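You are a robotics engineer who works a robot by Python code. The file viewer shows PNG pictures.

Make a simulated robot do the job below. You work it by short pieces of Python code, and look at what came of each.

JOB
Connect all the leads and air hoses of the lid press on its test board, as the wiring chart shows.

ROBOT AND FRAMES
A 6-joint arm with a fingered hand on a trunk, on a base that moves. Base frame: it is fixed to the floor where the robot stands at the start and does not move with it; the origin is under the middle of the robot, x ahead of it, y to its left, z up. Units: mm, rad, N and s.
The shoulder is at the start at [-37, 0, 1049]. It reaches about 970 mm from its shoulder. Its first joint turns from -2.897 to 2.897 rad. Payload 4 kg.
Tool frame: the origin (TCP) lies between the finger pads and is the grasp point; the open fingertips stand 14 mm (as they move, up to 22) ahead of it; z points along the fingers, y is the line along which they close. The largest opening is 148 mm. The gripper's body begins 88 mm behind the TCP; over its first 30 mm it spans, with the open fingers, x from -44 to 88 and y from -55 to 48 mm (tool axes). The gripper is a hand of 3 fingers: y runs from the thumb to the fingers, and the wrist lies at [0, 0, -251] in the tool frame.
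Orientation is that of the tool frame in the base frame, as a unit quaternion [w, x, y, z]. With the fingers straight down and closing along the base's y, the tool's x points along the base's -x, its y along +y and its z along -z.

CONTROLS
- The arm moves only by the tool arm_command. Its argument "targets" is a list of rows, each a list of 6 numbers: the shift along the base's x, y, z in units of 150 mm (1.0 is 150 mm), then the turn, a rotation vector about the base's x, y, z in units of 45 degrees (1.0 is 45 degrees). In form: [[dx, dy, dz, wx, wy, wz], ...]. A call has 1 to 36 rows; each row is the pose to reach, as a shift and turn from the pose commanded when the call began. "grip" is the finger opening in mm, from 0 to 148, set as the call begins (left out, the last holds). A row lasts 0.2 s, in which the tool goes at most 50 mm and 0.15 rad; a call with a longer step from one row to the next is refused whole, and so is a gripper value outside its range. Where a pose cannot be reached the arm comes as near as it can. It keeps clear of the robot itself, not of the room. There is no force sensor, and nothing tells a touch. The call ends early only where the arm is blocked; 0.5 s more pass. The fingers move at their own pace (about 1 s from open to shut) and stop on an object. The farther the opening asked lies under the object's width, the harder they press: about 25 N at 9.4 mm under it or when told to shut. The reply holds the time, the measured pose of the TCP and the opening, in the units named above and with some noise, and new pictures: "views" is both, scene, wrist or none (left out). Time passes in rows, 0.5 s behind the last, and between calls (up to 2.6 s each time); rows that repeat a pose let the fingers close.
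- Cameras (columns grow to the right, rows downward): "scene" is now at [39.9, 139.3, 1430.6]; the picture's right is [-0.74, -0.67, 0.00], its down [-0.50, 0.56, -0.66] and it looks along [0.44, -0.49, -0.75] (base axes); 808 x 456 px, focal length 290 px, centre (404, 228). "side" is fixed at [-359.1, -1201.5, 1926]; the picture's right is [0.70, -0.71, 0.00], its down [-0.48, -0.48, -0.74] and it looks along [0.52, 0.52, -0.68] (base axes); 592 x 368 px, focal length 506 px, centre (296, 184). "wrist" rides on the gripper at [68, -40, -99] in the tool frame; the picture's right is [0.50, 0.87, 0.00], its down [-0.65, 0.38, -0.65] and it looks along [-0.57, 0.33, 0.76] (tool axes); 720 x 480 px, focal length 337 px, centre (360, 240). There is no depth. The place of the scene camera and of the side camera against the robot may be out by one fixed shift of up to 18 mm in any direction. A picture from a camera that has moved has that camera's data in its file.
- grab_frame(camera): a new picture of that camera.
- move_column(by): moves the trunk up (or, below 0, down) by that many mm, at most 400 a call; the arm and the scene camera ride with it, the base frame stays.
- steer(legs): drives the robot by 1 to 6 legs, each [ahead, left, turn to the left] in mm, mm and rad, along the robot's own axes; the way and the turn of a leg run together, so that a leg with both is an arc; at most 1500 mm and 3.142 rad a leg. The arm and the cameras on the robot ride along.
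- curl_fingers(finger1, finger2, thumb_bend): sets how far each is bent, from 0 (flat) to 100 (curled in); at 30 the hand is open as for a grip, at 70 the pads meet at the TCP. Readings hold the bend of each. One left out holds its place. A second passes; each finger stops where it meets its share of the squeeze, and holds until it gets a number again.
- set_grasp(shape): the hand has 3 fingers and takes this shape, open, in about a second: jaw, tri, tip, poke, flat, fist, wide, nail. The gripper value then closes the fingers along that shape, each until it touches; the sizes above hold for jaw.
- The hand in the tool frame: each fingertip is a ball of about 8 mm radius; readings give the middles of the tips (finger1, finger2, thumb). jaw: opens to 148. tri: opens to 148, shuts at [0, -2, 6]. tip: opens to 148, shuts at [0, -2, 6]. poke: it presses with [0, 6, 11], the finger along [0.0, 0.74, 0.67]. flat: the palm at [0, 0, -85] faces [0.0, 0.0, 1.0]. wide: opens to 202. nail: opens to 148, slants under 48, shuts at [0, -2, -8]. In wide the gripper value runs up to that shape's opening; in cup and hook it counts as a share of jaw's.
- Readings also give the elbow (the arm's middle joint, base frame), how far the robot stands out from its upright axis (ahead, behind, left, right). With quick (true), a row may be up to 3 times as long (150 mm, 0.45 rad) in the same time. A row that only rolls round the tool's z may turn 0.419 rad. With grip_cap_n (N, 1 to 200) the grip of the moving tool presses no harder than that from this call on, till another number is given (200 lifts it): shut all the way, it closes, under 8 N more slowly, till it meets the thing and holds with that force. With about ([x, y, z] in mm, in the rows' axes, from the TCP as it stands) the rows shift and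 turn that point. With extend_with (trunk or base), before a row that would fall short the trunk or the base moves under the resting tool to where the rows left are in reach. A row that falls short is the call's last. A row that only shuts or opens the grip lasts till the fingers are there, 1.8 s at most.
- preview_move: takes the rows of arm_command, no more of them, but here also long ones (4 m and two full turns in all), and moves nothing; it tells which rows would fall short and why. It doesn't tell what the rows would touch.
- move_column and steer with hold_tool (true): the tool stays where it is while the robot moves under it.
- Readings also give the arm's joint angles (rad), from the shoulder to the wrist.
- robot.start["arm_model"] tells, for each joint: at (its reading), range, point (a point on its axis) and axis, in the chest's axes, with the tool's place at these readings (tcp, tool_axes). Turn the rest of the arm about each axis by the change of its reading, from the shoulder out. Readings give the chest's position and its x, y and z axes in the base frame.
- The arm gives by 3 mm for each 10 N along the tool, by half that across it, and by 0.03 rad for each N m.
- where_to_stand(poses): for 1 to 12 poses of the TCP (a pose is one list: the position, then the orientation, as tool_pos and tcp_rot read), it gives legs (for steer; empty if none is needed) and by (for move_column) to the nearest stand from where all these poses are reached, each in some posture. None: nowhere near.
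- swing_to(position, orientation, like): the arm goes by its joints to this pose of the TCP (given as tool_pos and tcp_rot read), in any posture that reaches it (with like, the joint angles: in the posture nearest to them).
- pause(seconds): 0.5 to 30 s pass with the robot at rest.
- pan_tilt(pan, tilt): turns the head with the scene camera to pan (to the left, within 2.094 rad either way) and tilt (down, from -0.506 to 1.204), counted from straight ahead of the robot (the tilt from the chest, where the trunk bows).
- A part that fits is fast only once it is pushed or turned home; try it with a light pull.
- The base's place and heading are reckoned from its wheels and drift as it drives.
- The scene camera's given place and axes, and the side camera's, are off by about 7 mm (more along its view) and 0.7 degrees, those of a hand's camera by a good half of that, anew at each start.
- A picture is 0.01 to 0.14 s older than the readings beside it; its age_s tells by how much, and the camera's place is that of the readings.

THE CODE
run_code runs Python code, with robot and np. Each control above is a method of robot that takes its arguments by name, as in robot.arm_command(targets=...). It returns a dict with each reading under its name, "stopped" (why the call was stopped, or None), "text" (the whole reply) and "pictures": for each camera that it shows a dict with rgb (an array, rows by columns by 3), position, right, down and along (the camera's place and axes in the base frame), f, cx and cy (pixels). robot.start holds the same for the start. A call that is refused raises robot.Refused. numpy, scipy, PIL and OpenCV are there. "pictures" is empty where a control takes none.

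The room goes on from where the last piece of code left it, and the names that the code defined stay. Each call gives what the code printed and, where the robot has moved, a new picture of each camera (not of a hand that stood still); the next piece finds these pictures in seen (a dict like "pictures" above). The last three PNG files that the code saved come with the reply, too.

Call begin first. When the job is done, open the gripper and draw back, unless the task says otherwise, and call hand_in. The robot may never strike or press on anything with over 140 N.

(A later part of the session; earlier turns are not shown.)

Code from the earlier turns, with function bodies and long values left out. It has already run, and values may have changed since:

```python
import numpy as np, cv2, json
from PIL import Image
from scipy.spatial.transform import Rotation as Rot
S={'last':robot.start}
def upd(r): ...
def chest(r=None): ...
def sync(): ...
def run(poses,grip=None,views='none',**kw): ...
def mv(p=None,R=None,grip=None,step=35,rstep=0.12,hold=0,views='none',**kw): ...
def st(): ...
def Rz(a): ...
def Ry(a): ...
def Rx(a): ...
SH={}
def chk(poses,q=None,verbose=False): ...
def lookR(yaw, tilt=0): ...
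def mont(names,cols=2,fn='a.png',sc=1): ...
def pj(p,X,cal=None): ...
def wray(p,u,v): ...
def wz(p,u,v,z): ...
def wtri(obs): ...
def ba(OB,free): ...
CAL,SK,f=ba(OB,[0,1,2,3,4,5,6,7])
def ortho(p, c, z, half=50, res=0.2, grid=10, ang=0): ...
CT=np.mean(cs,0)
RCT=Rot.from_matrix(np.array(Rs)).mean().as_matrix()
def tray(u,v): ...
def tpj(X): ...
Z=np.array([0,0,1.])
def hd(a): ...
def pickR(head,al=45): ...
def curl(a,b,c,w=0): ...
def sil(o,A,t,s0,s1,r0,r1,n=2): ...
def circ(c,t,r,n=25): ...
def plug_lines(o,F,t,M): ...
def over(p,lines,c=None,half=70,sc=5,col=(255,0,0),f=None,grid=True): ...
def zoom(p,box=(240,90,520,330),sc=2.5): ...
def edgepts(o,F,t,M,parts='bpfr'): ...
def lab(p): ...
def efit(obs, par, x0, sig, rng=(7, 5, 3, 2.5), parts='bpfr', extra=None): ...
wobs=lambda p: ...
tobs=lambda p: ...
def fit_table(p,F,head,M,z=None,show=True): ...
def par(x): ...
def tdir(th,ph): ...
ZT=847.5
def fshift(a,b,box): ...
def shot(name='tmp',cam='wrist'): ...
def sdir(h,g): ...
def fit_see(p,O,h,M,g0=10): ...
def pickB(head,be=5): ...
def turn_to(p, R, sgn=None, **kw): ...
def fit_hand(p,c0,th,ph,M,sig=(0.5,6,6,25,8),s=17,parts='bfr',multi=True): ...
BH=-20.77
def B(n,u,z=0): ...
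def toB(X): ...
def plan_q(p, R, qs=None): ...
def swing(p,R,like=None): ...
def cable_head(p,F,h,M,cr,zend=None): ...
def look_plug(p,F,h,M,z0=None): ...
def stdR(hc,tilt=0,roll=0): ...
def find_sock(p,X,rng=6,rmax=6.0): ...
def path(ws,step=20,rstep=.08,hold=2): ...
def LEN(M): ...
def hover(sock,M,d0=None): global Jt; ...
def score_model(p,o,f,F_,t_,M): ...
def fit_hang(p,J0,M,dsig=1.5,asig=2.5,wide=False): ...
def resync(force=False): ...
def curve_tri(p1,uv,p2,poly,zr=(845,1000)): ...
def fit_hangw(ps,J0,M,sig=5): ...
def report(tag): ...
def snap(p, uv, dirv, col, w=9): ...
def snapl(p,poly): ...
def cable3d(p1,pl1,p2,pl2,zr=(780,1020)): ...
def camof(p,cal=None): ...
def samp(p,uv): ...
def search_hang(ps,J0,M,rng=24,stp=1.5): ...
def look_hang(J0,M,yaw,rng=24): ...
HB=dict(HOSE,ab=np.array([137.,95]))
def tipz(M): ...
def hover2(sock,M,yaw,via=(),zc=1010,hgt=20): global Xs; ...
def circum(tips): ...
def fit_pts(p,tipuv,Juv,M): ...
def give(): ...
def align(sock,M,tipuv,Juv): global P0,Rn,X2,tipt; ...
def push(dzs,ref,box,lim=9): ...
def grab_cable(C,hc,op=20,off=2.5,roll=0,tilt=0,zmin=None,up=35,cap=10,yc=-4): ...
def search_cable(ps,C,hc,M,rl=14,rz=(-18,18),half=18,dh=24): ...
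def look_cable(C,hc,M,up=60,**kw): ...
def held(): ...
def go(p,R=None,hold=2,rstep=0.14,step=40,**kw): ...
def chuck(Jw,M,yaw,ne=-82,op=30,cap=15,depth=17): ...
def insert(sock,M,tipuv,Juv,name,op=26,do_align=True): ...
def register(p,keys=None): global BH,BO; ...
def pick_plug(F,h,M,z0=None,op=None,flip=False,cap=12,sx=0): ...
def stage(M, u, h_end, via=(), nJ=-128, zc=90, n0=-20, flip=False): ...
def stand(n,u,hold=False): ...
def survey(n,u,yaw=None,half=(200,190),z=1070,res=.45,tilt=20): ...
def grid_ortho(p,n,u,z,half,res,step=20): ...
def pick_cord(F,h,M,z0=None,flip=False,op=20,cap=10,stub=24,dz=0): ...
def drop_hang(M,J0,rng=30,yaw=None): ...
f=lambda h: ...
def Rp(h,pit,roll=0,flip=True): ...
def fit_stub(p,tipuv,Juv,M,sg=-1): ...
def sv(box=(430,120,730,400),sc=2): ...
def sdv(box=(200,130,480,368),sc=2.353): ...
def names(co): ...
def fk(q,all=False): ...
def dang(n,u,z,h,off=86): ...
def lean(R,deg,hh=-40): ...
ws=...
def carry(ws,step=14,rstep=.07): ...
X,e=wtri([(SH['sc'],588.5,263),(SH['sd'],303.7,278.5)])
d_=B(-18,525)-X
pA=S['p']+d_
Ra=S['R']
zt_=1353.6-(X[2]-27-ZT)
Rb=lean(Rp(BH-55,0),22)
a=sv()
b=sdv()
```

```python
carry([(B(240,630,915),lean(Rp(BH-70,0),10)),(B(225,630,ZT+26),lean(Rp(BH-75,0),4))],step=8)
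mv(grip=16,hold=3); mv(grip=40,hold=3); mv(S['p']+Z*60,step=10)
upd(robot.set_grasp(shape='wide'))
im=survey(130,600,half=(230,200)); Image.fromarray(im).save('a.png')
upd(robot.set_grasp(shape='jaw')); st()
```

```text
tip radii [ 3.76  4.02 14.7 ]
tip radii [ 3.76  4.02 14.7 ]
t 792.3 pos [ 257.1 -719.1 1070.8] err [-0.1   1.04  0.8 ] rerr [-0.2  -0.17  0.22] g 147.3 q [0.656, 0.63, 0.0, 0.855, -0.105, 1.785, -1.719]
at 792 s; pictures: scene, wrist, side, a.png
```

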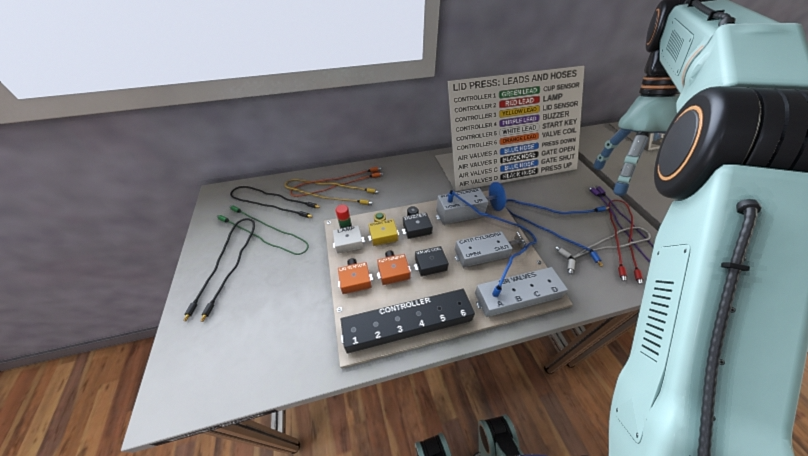

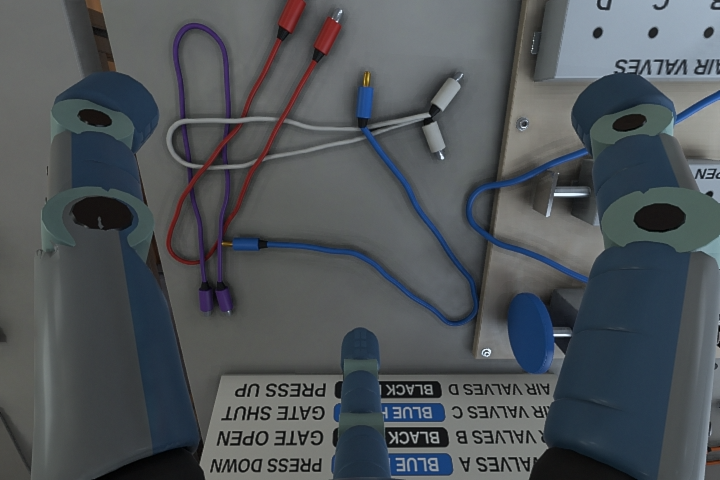

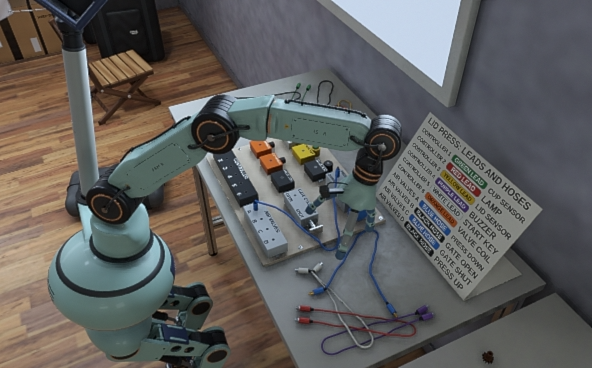

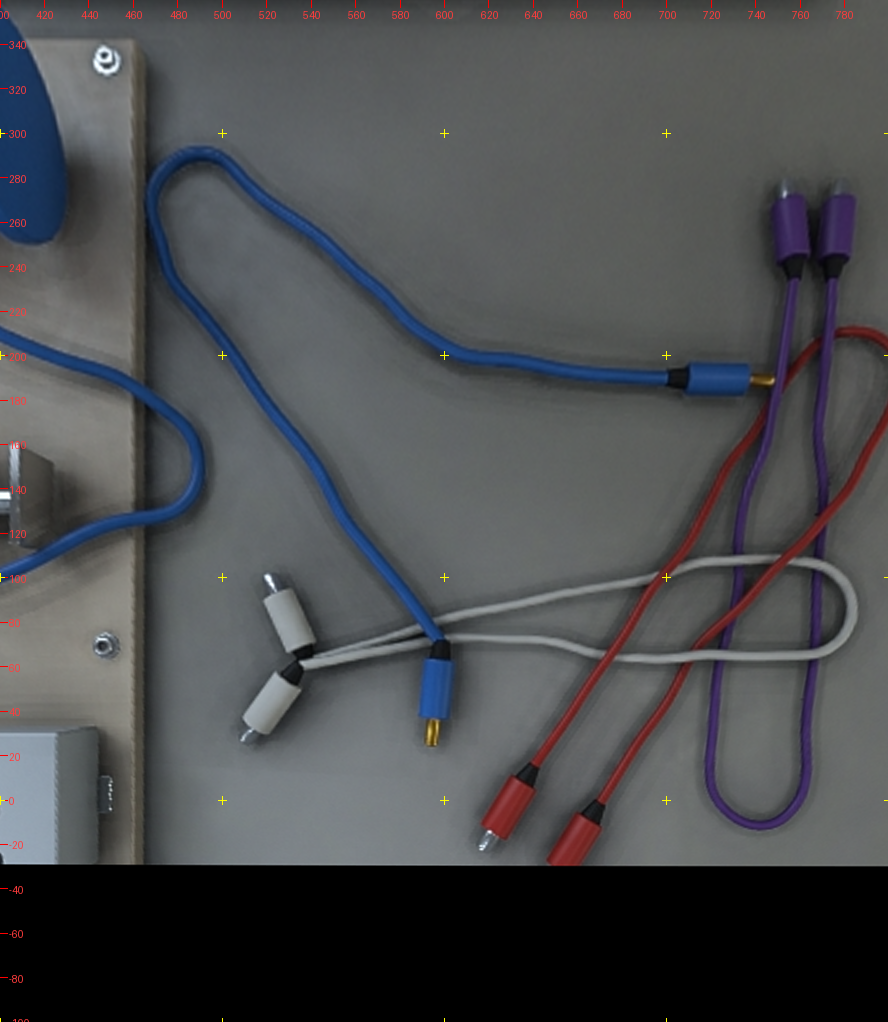

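```python
def gR(hc,flip): return stdR(hc+(180 if flip else 0))
def pick_at(C,hc,M,flip=False,op=20,cap=10,rl=8,lift=45,z0=None,dz=0,half=14):
    # C: rough world point on a cord that lies on a flat top; hc: heading toward the plug
    z0=ZT if z0 is None else z0; C=np.r_[C[:2],z0+M['r']+1]
    go(C+Z*70,gR(hc,flip),grip=90,hold=4); resync(); a=shot('k0')
    C1,h1,sl,ims=search_cable([a],C,hc,M,rl=rl,rz=(0,0),half=half,dh=16)
    R=gR(h1,flip); G=np.r_[C1[:2],z0]-R@[0,-4,0]
    mv(G+Z*38,R,grip=op,step=10,hold=3); mv(G+Z*(18.3+dz),step=4,hold=1); im1=zoom(shot(),(248,90,473,315),2)
    mv(grip=0,hold=4,grip_cap_n=cap); print(S['last']['fingertips'])
    mv(G+Z*lift,step=5,hold=2); ok=held(); im2=zoom(shot('k1'),(248,90,473,315),2)
    mont([ims[0],im1,im2],3,'b.png')
    if not ok: raise Exception('not held')
    return h1
hc=pick_at(B(110,568),BH-143,HB,flip=True,lift=75); st()
```

```text
cable [110.6 568.8 851. ] head-BH -143 slope -10 score 30
[[8.1, 5.7, 7.3], [-6.2, 5.2, 7.1], [1.0, -9.8, 7.4]]
tip radii [7.15 8.09 9.85]
t 803.7 pos [ 279.1 -698.5  922. ] err [-0.26  0.13 -0.5 ] rerr [ 0.03 -0.23  0.37] g 0.0 q [0.668, 0.483, 0.0, 1.52, 0.136, 0.997, 0.187]
at 804 s; pictures: scene, wrist, side, b.png
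```

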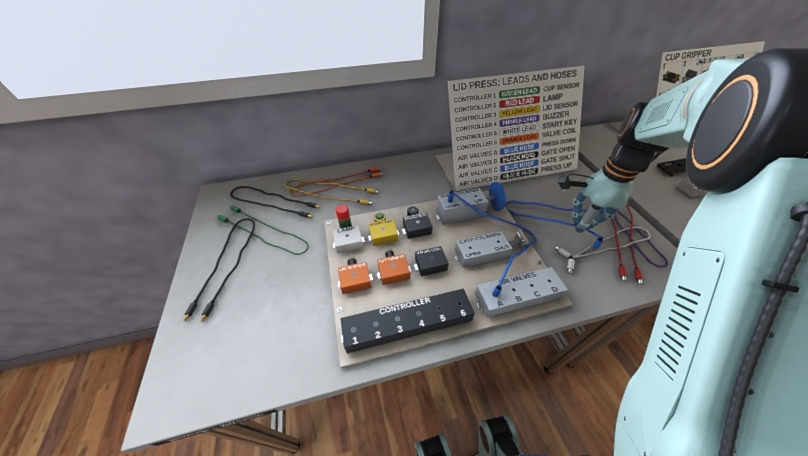

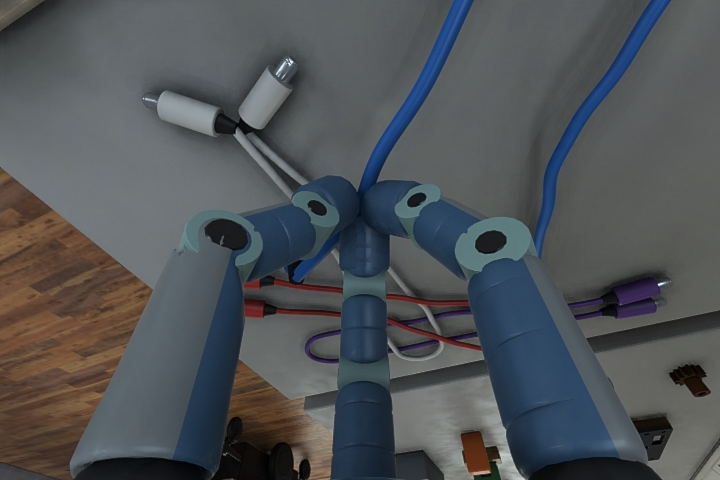

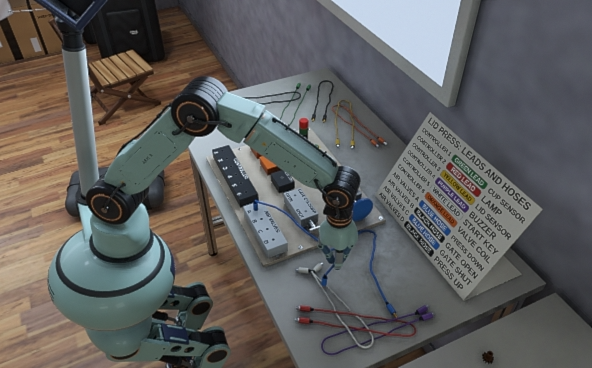

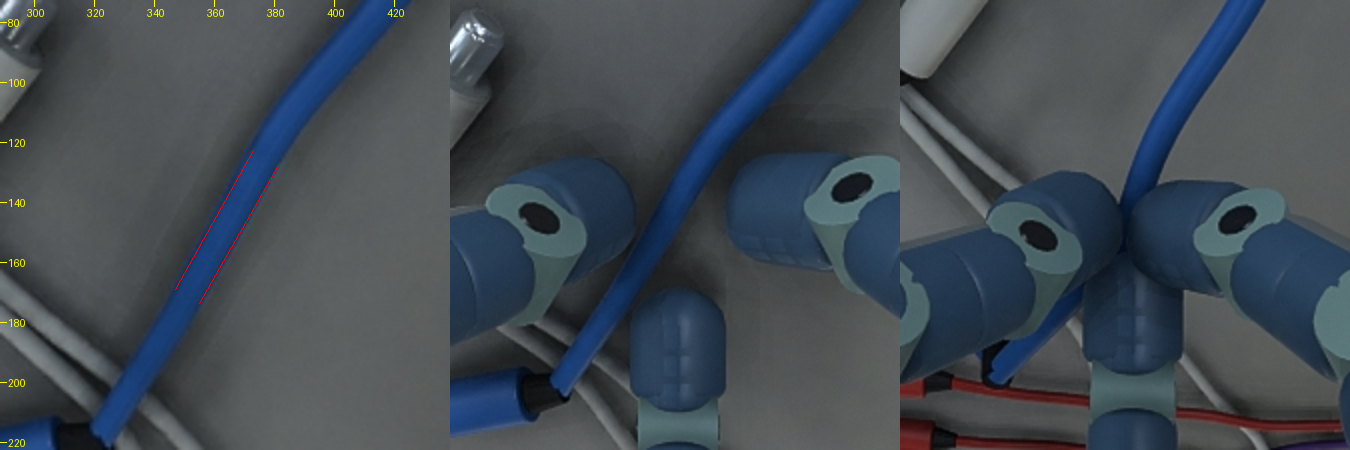

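```python
def Jtool(uv,zt=12):
    d=RCT@np.r_[(np.array(uv,float)-[359.5,239.5])/(336.6*(1+CAL[6])),1]; return CT+d*(zt-CT[2])/d[2]
Jt_=Jtool((298,278),13); print(Jt_)
def stage(Jt_,u,M,flip,nJ=-127,via=(),hh=-180,zc=ZT+95,yaw=None):
    ang=np.degrees(np.arctan2(-Jt_[1]-4,abs(Jt_[0])))*(1 if flip else -1)
    R=gR(BH+hh,flip); G=B(nJ,u,0)-R@np.r_[Jt_[:2],0]
    carry(list(via)+[(np.r_[G[:2],zc],R)]); mv(hold=4)
    mv(np.r_[G[:2],ZT+20],step=7,hold=2); held(); shot('st0')
    return drop_hang(M,B(nJ,u,ZT-4),yaw=yaw)
Jw=stage(Jt_,562,HB,True,via=[(B(40,565,ZT+95),gR(BH-160,True))])
```

```text
[-49.31  -7.41  13.  ]
tip radii [7.15 8.09 9.85]
tip radii [7.15 8.09 9.85]
tip radii [ 6.66  8.09 11.8 ]
J [  58.19 -619.77  836.07] B [-121.74  577.35  836.07] lean [-0.12  0.66] score [np.float32(18.8), np.float32(17.4)]
at 830 s; pictures: scene, wrist, side, a.png
```

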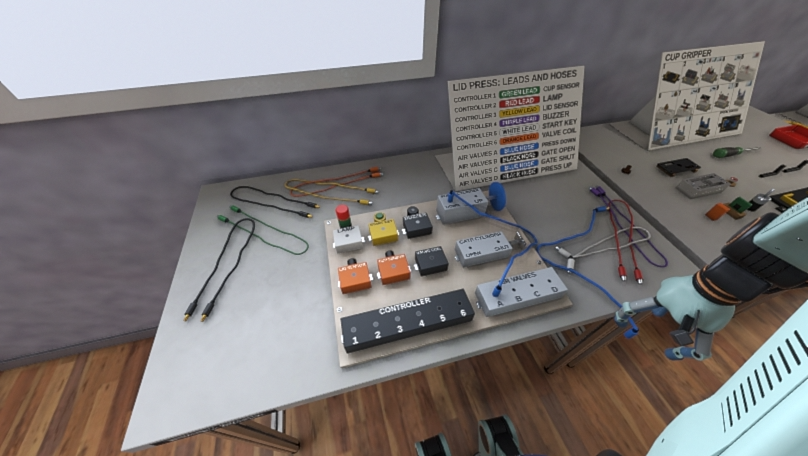

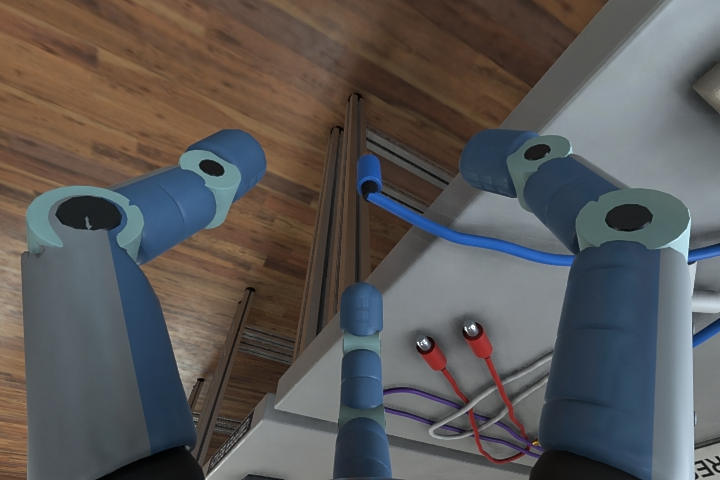

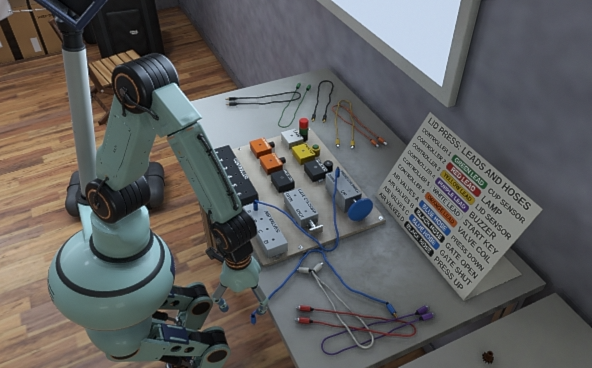

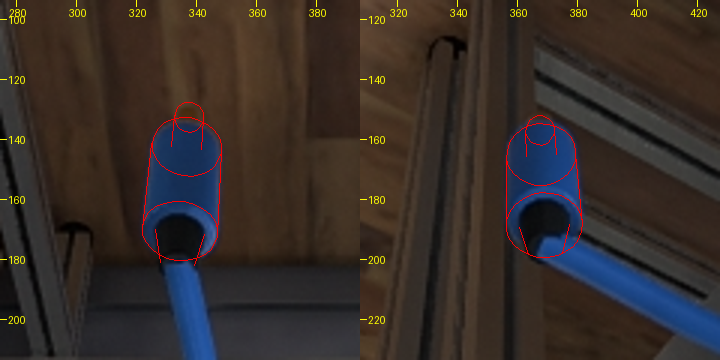

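```python
ims=chuck(Jw,HB,BH-60,ne=-80); mont(ims,2,'b.png')
im=hover2('C',HB,BH-90,via=[(B(-110,450,1010),BH-75)]); Image.fromarray(im).save('a.png')
```

```text
dist 41.7 need 33.8
[[9.9, 5.6, 5.3], [-10.1, 5.5, 5.0], [-1.0, -12.0, 5.0]] 12.1 centre [-0.07 -0.4 ]
t 845.5 pos [ 241.3 -478.   954.4] err [-1.83  0.21  0.6 ] rerr [ 0.15 -0.07  0.45] g 12.1 q [0.429, -0.024, 0.0, 2.183, 0.103, 0.822, 0.024]
[[9.9, 5.6, 5.3], [-10.1, 5.5, 5.0], [-1.0, -12.0, 5.0]]
socket vs map [ 0.3 -0.5  0. ] 61
at 846 s; pictures: scene, wrist, side, b.png, a.png
```

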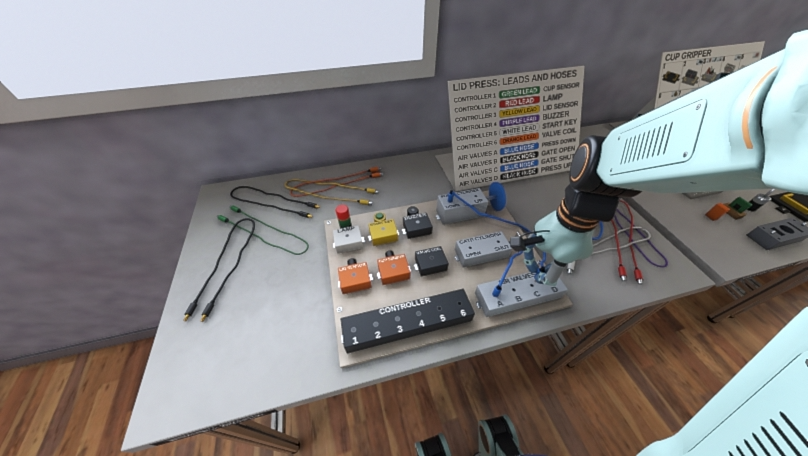

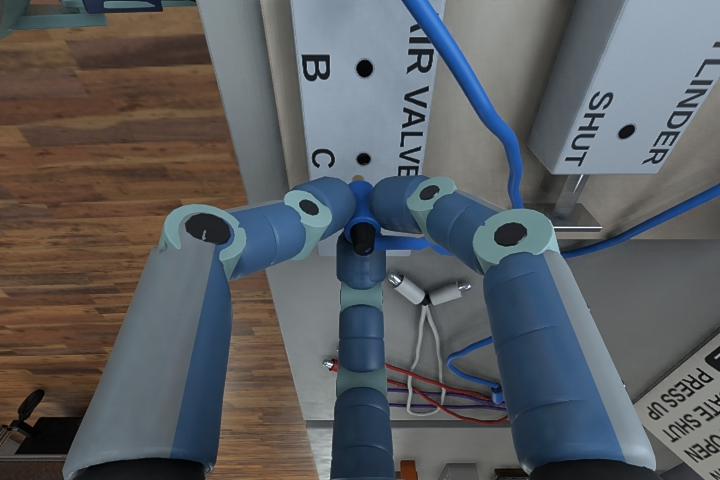

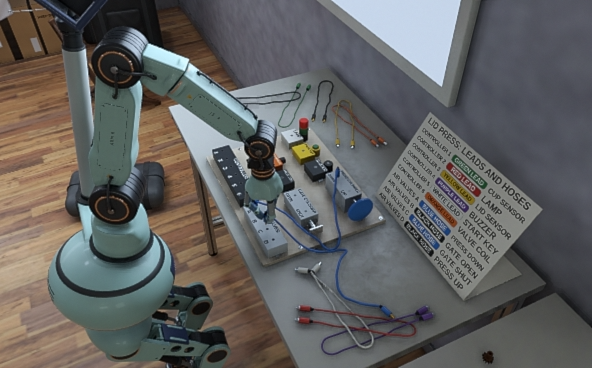

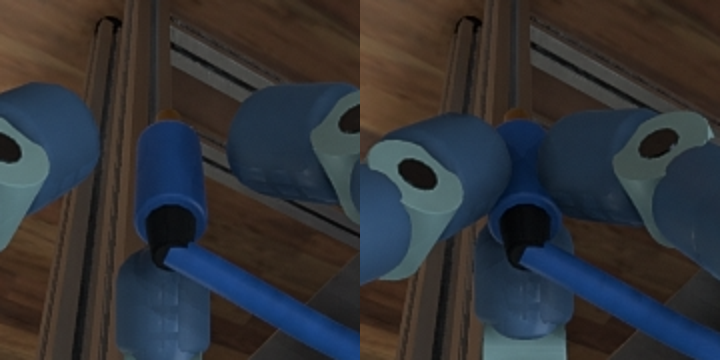

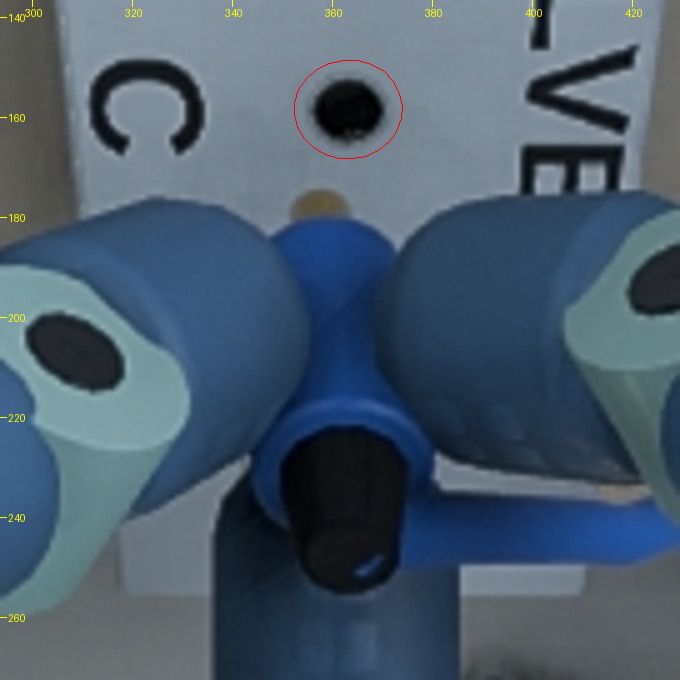

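```python
insert('C',HB,(357.5,180),(363.5,248),'blue2')
```

```text
chuck [-0.4  -0.9  18.81  2.74 -0.71] c0 [-0.07 -0.4 ] tip [-0.81 -2.44 39.77] cost 0.2
again [ 0.5 -0.3  0. ] 53
-1:-2.2/-1.2 -4:-3.0/1.0 -7:-5.9/1.1 -10:-7.7/2.3 -13:-9.4/3.6 -16:-12.8/3.2 -18.5:-14.3/4.2 -21:-16.3/4.7 -23.5:-15.7/7.8 cone [-0.1  4.7] centre [ 0.75 -0.5 ]
pull: give -1.3 cone [-0.8  1.1]
seated face vs socket [-0.23 -0.24 -1.82]
{'A': 'blue1', 'down': 'blue1', 'C': 'blue2'}
at 865 s; pictures: scene, wrist, side, a.png
```

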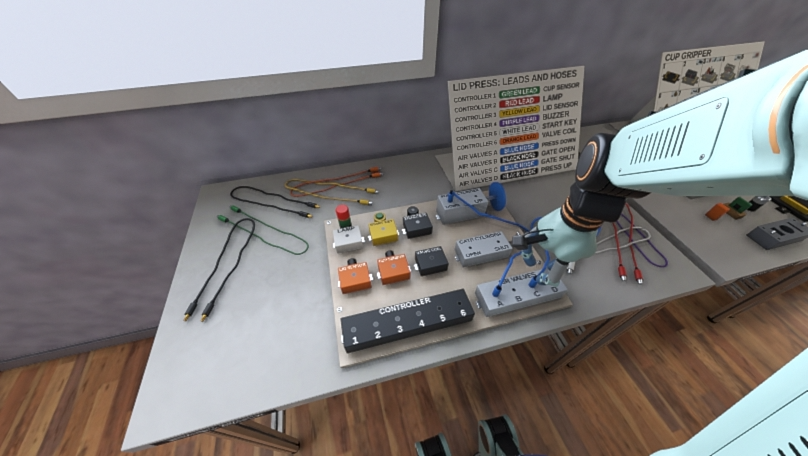

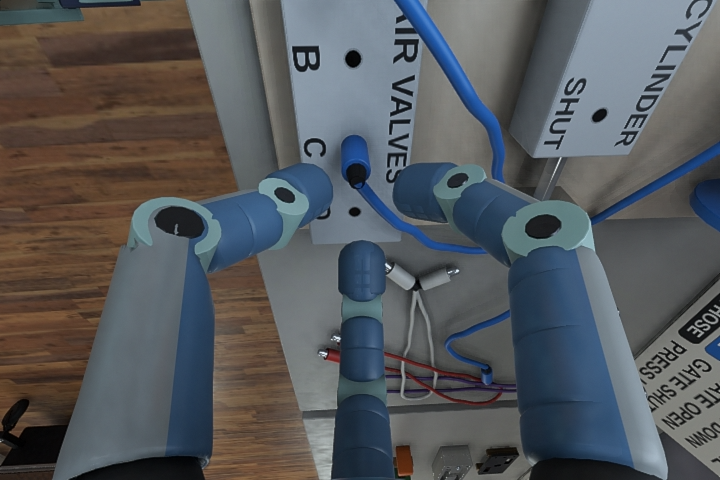

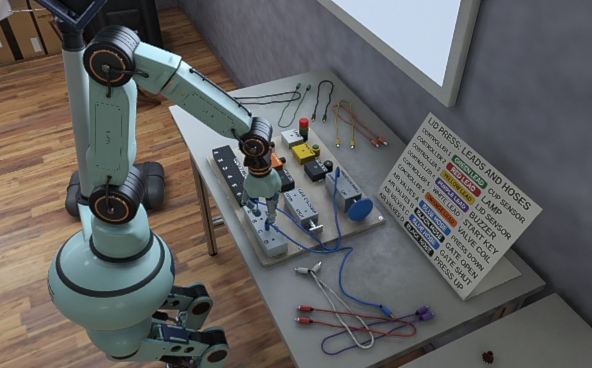

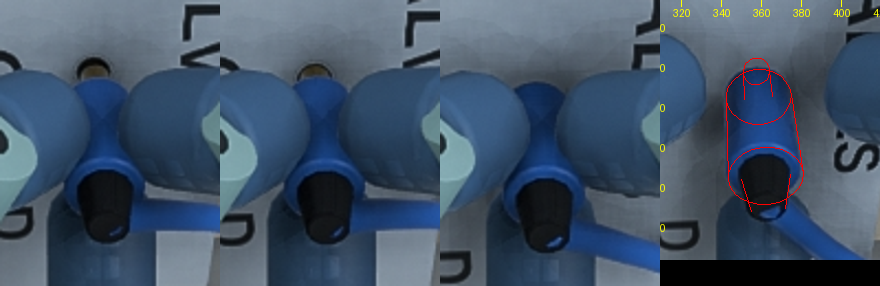

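```python
def surv(n,u,half=(230,200),z=1070,fn='a.png',yaw=None,res=.45):
    if S['p'][2]<1000: mv(np.r_[S['p'][:2],1010])
    upd(robot.set_grasp(shape='wide'))
    im=survey(n,u,half=half,z=z,yaw=yaw,res=res); Image.fromarray(im).save(fn)
    upd(robot.set_grasp(shape='jaw')); st()
surv(110,590)
```

```text
t 870.9 pos [ 241.5 -703.3 1069.5] err [-0.6   0.36 -0.5 ] rerr [ 0.13 -0.33  0.31] g 147.7 q [0.665, 0.543, 0.0, 1.016, -0.101, 1.716, -1.724]
at 871 s; pictures: scene, wrist, side, a.png
```

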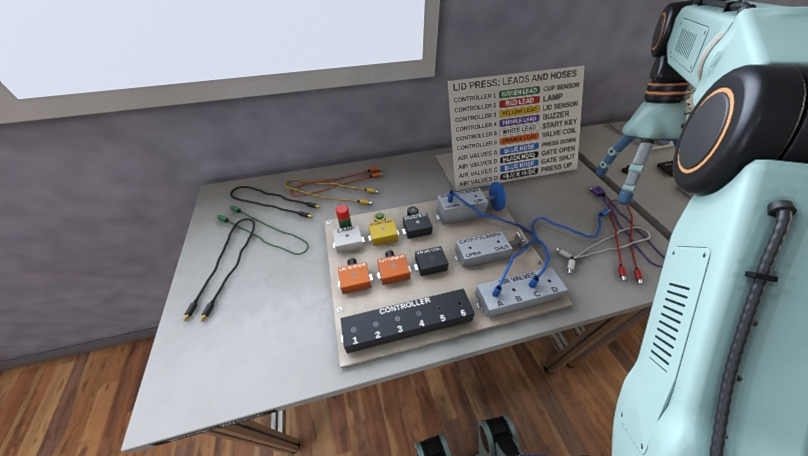

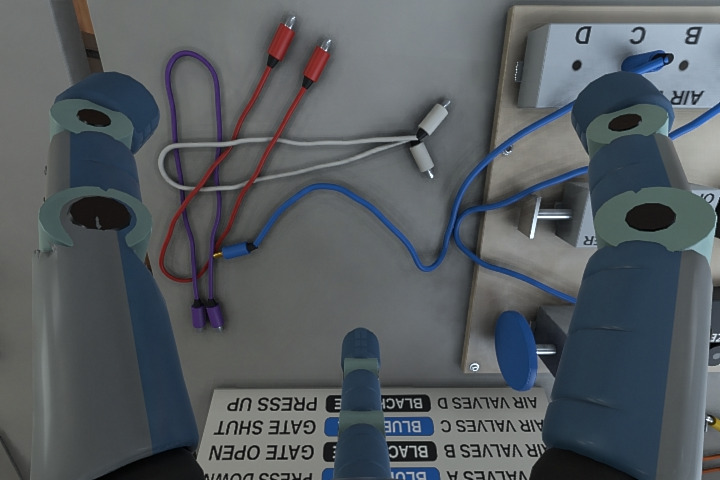

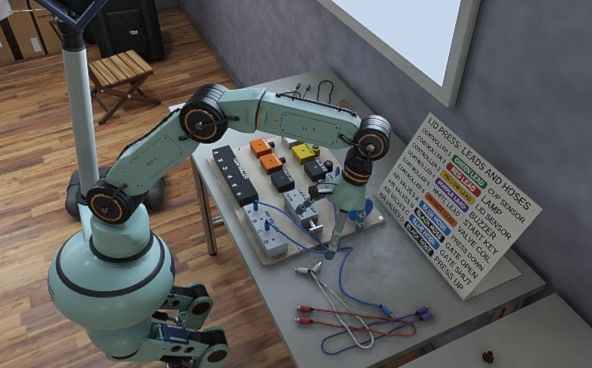

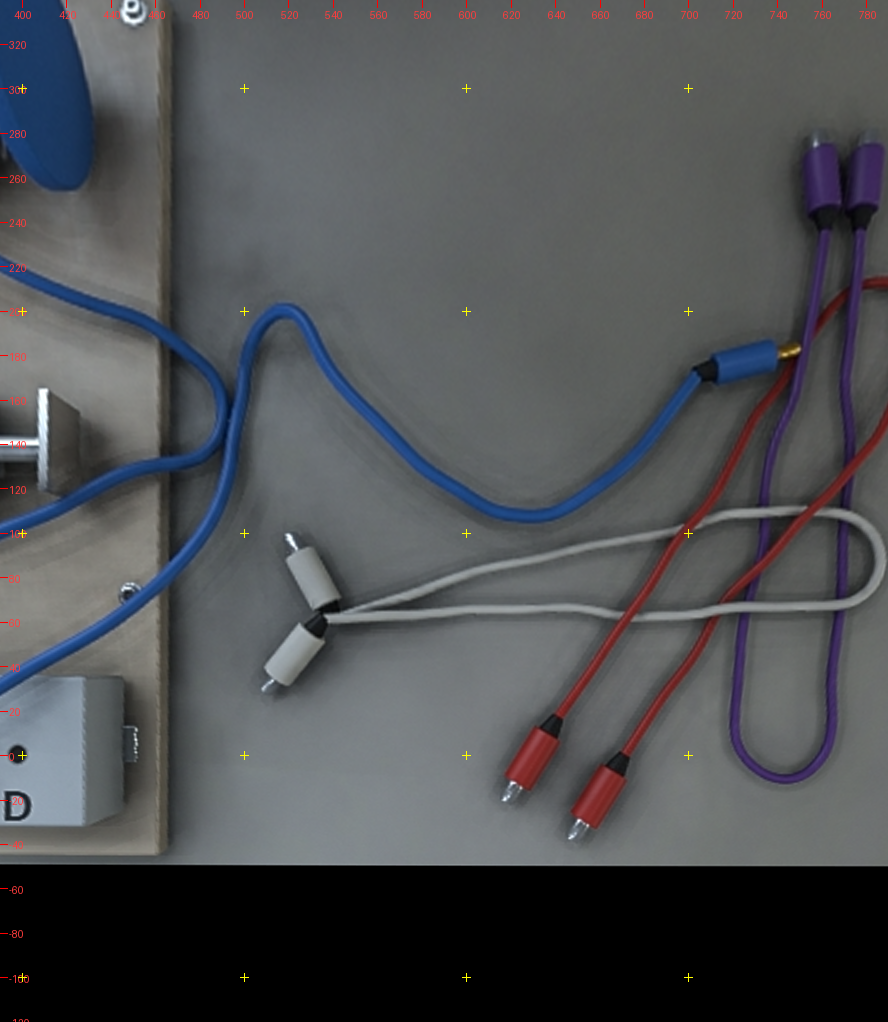

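```python
def pick_at(C,hc,M,flip=False,op=20,cap=10,rl=9,lift=75,z0=None,dz=0,half=13,rz=(-2,18),side=-70,dh=16):
    z0=ZT if z0 is None else z0; C=np.r_[C[:2],z0+M['r']+1 if C[2]<z0 else C[2]]
    R=gR(hc,flip)
    try: go(C+Z*75,Rz(side)@R,grip=100,hold=4)
    except Exception: go(C+Z*75,Rz(-side)@R,grip=100,hold=4)
    resync(); a=shot('k0'); go(C+Z*70,R,hold=4); resync(); b=shot('k2')
    C1,h1,sl,ims=search_cable([a,b],C,hc,M,rl=rl,rz=rz,half=half,dh=dh)
    R=gR(h1,flip); G=np.r_[C1[:2],max(z0+18.3+dz,C1[2]+8)]-R@[0,-4,0]
    mv(G+Z*20,R,grip=op,step=10,hold=3); mv(G,step=4,hold=1); im1=zoom(shot(),(248,90,473,315),2)
    mv(grip=0,hold=4,grip_cap_n=cap); print(S['last']['fingertips'])
    mv(G+Z*(lift-18),step=5,hold=3); ok=held(); im2=zoom(shot('k1'),(248,90,473,315),2)
    mont(ims+[im1,im2],4,'b.png',sc=.85)
    if not ok: raise Exception('not held')
    return h1
hc=pick_at(B(139,678),BH-37,HB,flip=True); st()
```

```text
cable [139.6 677.2 856. ] head-BH -37 slope 10 score 51
[[5.9, 6.1, 4.9], [-6.8, 4.1, 6.5], [-0.4, -11.7, 7.4]]
tip radii [ 7.91  7.94 12.84]
t 885.0 pos [ 269.3 -804.5  922.3] err [-0.7  -0.23 -0.5 ] rerr [ 0.1  -0.06  0.03] g 2.4 q [0.768, 0.742, 0.0, 1.058, 0.134, 1.215, -1.731]
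at 886 s; pictures: scene, wrist, side, b.png
```

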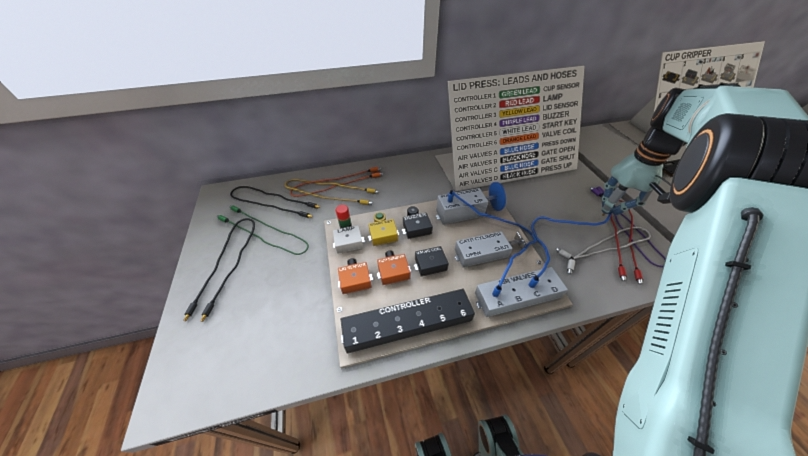

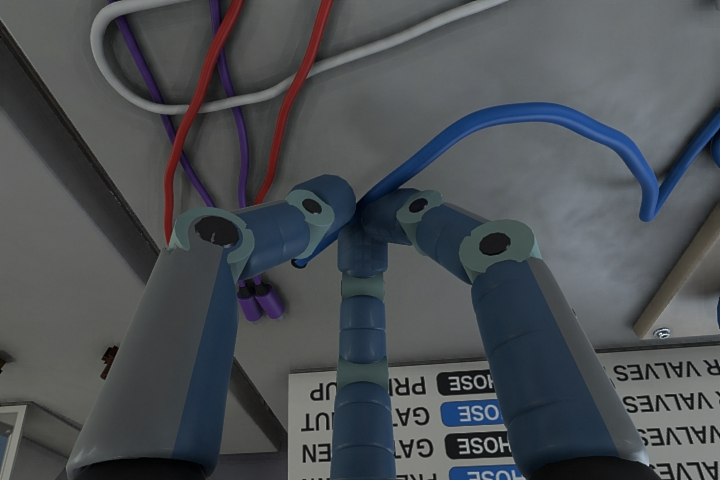

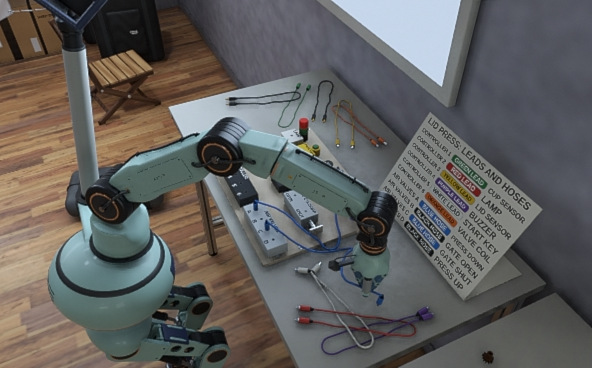

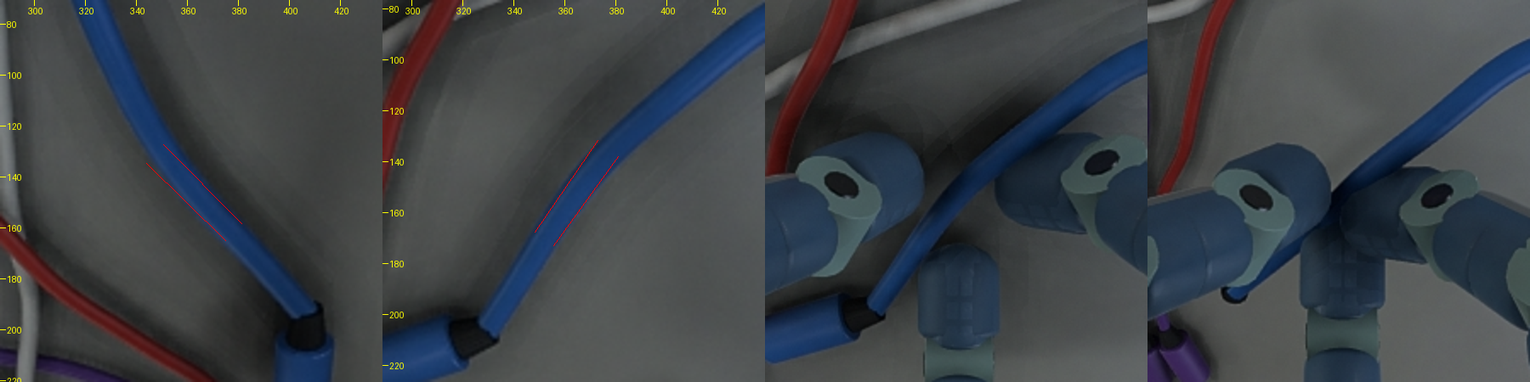

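```python
Jt_=Jtool((299,263),14); print(Jt_)
Jw=stage(Jt_,560,HB,True,via=[(B(90,665,ZT+100),gR(BH-90,True)),(B(0,620,ZT+100),gR(BH-140,True))])
```

```text
[-40.73 -10.72  14.  ]
tip radii [ 7.91  8.38 12.84]
tip radii [ 7.91  8.38 12.84]
tip radii [ 7.91  7.9  12.84]
tip radii [ 7.91  7.9  12.84]
J [  61.94 -617.93  823.38] B [-118.89  574.29  823.38] lean [-0.54  1.08] score [np.float32(16.6), np.float32(17.4)]
at 917 s; pictures: scene, wrist, side, a.png
```

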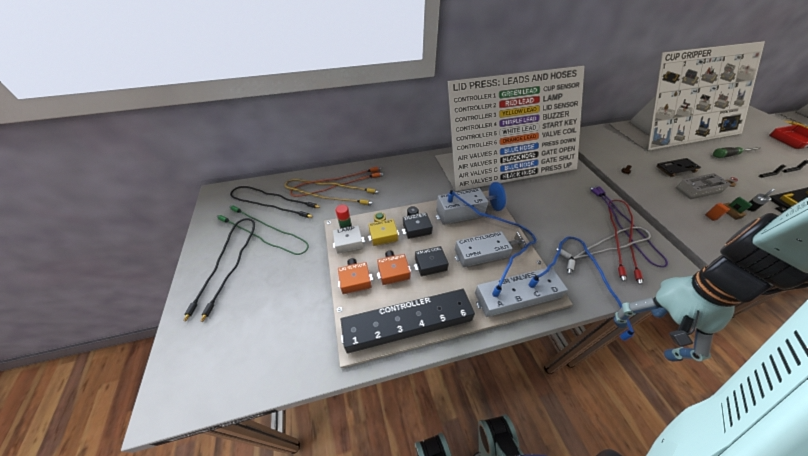

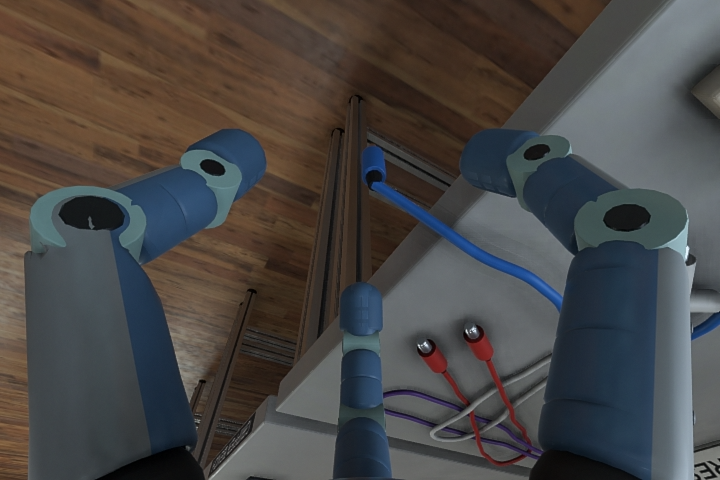

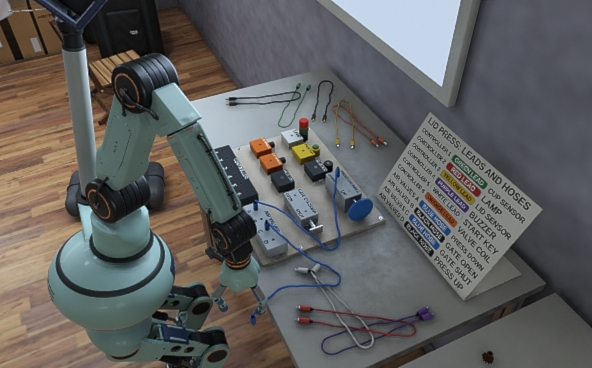

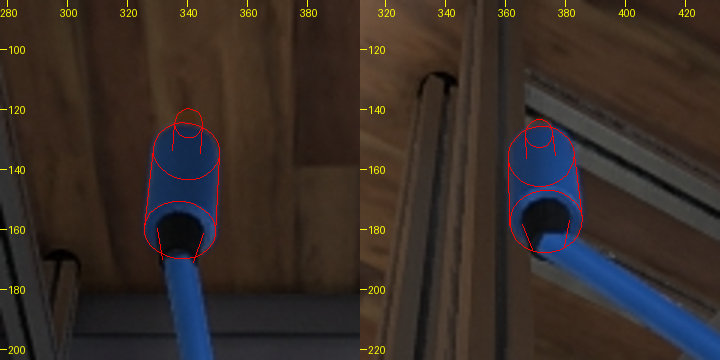

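```python
ims=chuck(Jw,HB,BH-60,ne=-80); mont(ims,2,'b.png')
im=hover2('shut',HB,BH-150,via=[(B(-60,570,1080),BH-60),(B(40,520,1130),BH-100),(B(120,420,1080),BH-140)]); Image.fromarray(im).save('a.png')
```

```text
dist 38.9 need 37.8
[[9.8, 5.4, 3.2], [-10.0, 6.6, 4.2], [0.3, -12.5, 4.2]] 16.8 centre [-0.49 -0.61]
t 935.0 pos [ 364.7 -508.6  954.5] err [-0.89  0.16 -0.4 ] rerr [0.  0.  0.2] g 17.1 q [0.284, 0.225, 0.0, 1.805, 0.061, 0.941, 1.253]
[[9.8, 5.4, 3.2], [-9.7, 5.3, 2.3], [0.3, -12.5, 4.2]]
socket vs map [1.3 0.9 0. ] 65
at 935 s; pictures: scene, wrist, side, b.png, a.png
```

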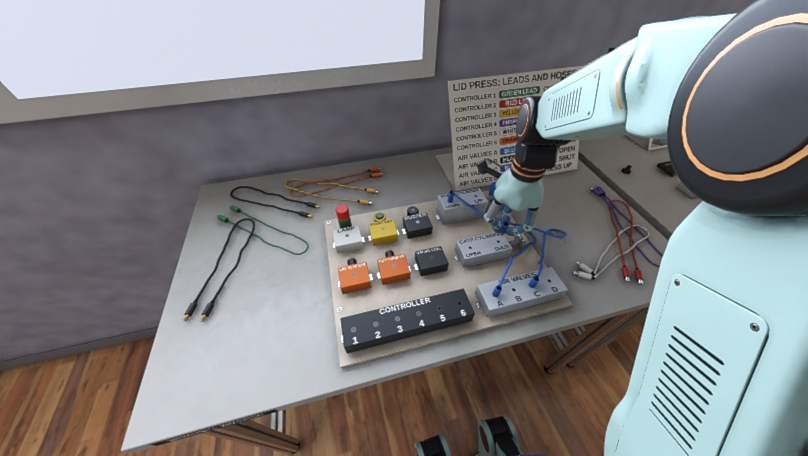

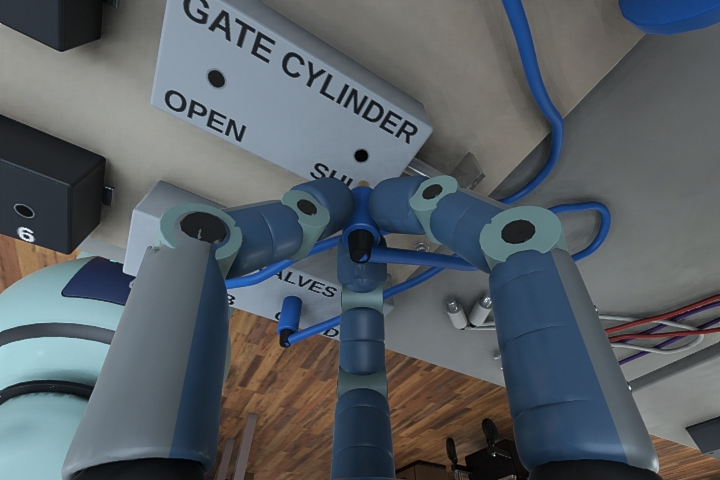

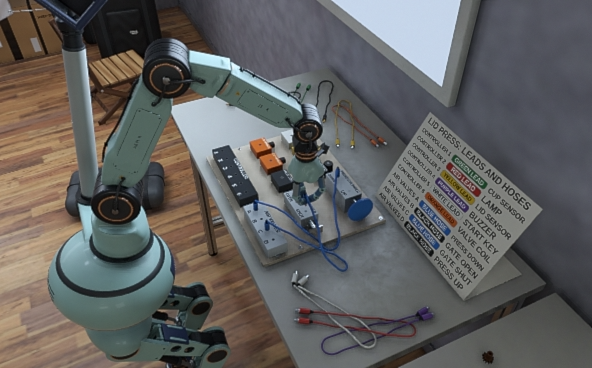

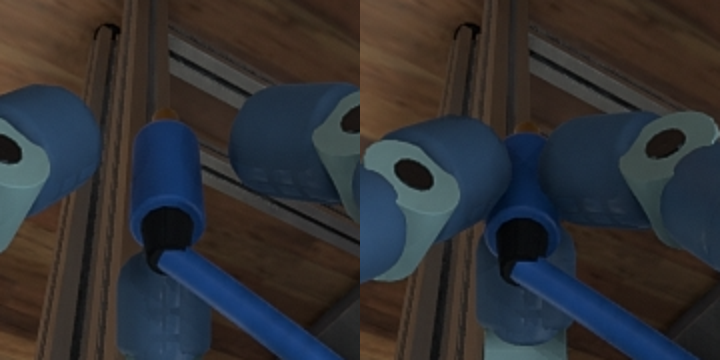

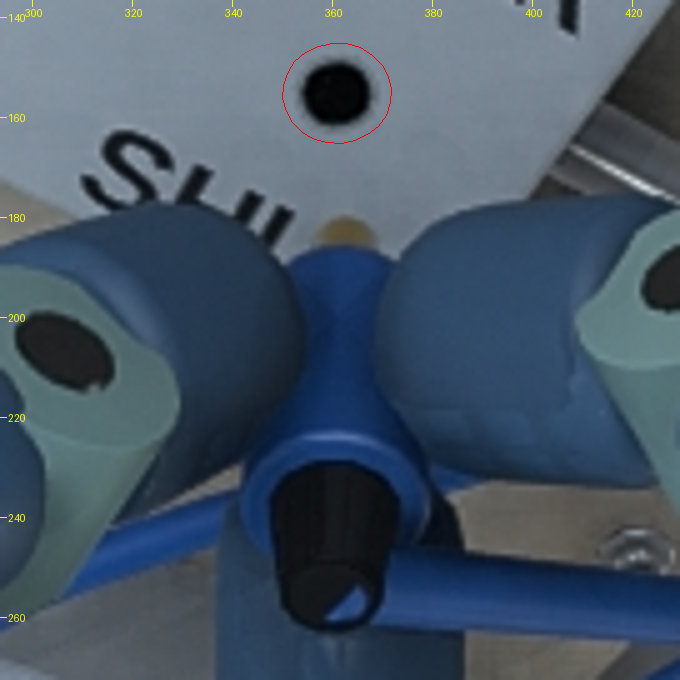

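```python
insert('shut',HB,(362.5,185.5),(360,255.5),'blue2')
```

```text
chuck [ 0.02 -1.03 14.17 -1.59  0.61] c0 [ 0.08 -0.92] tip [ 0.31 -0.26 35.16] cost 0.0
again [-0.1  0.1  0. ] 51
-1:-0.2/0.8 -4:-3.5/0.5 -7:-5.4/1.6 -10:-7.9/2.1 -13:-9.5/3.5 -16:-10.7/5.3 -18.5:-15.8/2.7 -21:-16.2/4.8 -23.5:-14.7/8.8 -26:-15.3/10.7 cone [0.1 5.8] centre [ 0.08 -0.92]
pull: give -0.2 cone [-1.   0.5]
seated face vs socket [-0.17  0.6   0.29]
{'A': 'blue1', 'down': 'blue1', 'C': 'blue2', 'shut': 'blue2'}
at 956 s; pictures: scene, wrist, side, a.png
```

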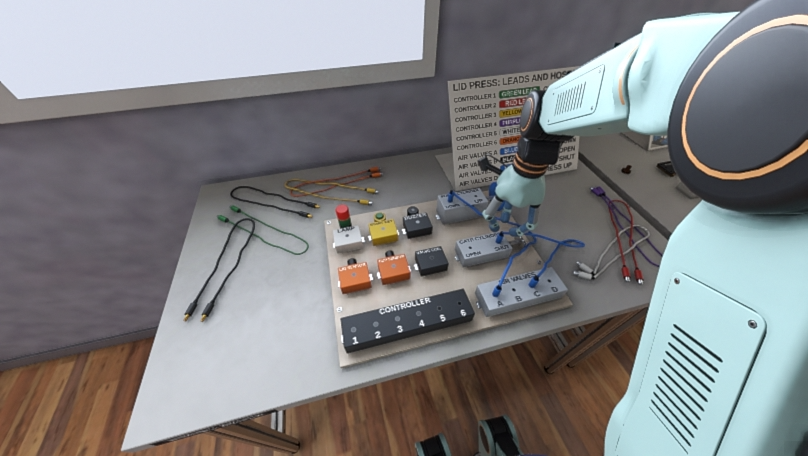

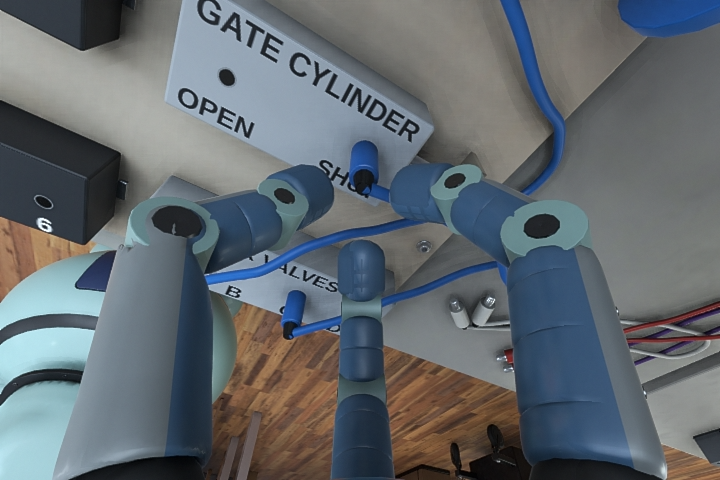

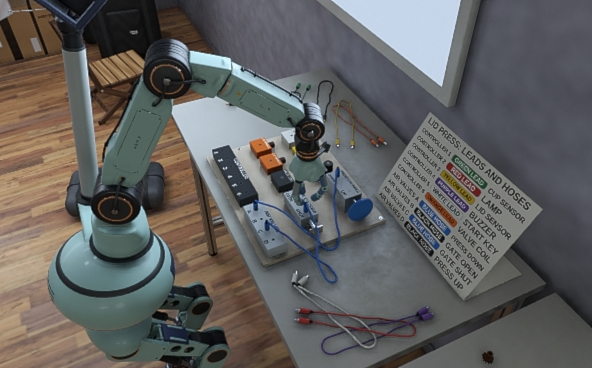

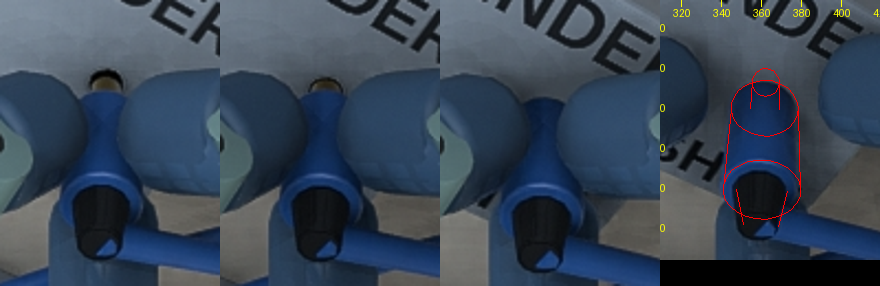

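```python
mv(np.r_[S['p'][:2],1080],step=20)
go(B(90,250,1120),lookR(BH,10),grip=100)
stand(-300,0)
upd(robot.pan_tilt(pan=0.0,tilt=0.85))
upd(robot.set_grasp(shape='wide'))
go(B(70,130,1070),lookR(BH,10),hold=4); resync(); register(shot('reg'))
im=survey(70,-190,half=(200,210)); Image.fromarray(im).save('a.png')
im=survey(260,-120,half=(230,280),z=1090,tilt=5,res=.55); Image.fromarray(im).save('b.png')
upd(robot.set_grasp(shape='jaw')); st()
```

```text
stand [-306.07    2.5     0.  ] -0.366
register 14 shift [-2.24 -2.61] turn -0.11
t 973.6 pos [ 633.7  -96.5 1090. ] err [-0.33  0.68  0.  ] rerr [ 0.32  0.04 -0.09] g 147.2 q [-0.222, 0.487, 0.0, 0.962, -0.017, 1.604, -0.824]
at 974 s; pictures: scene, wrist, side, a.png, b.png
```

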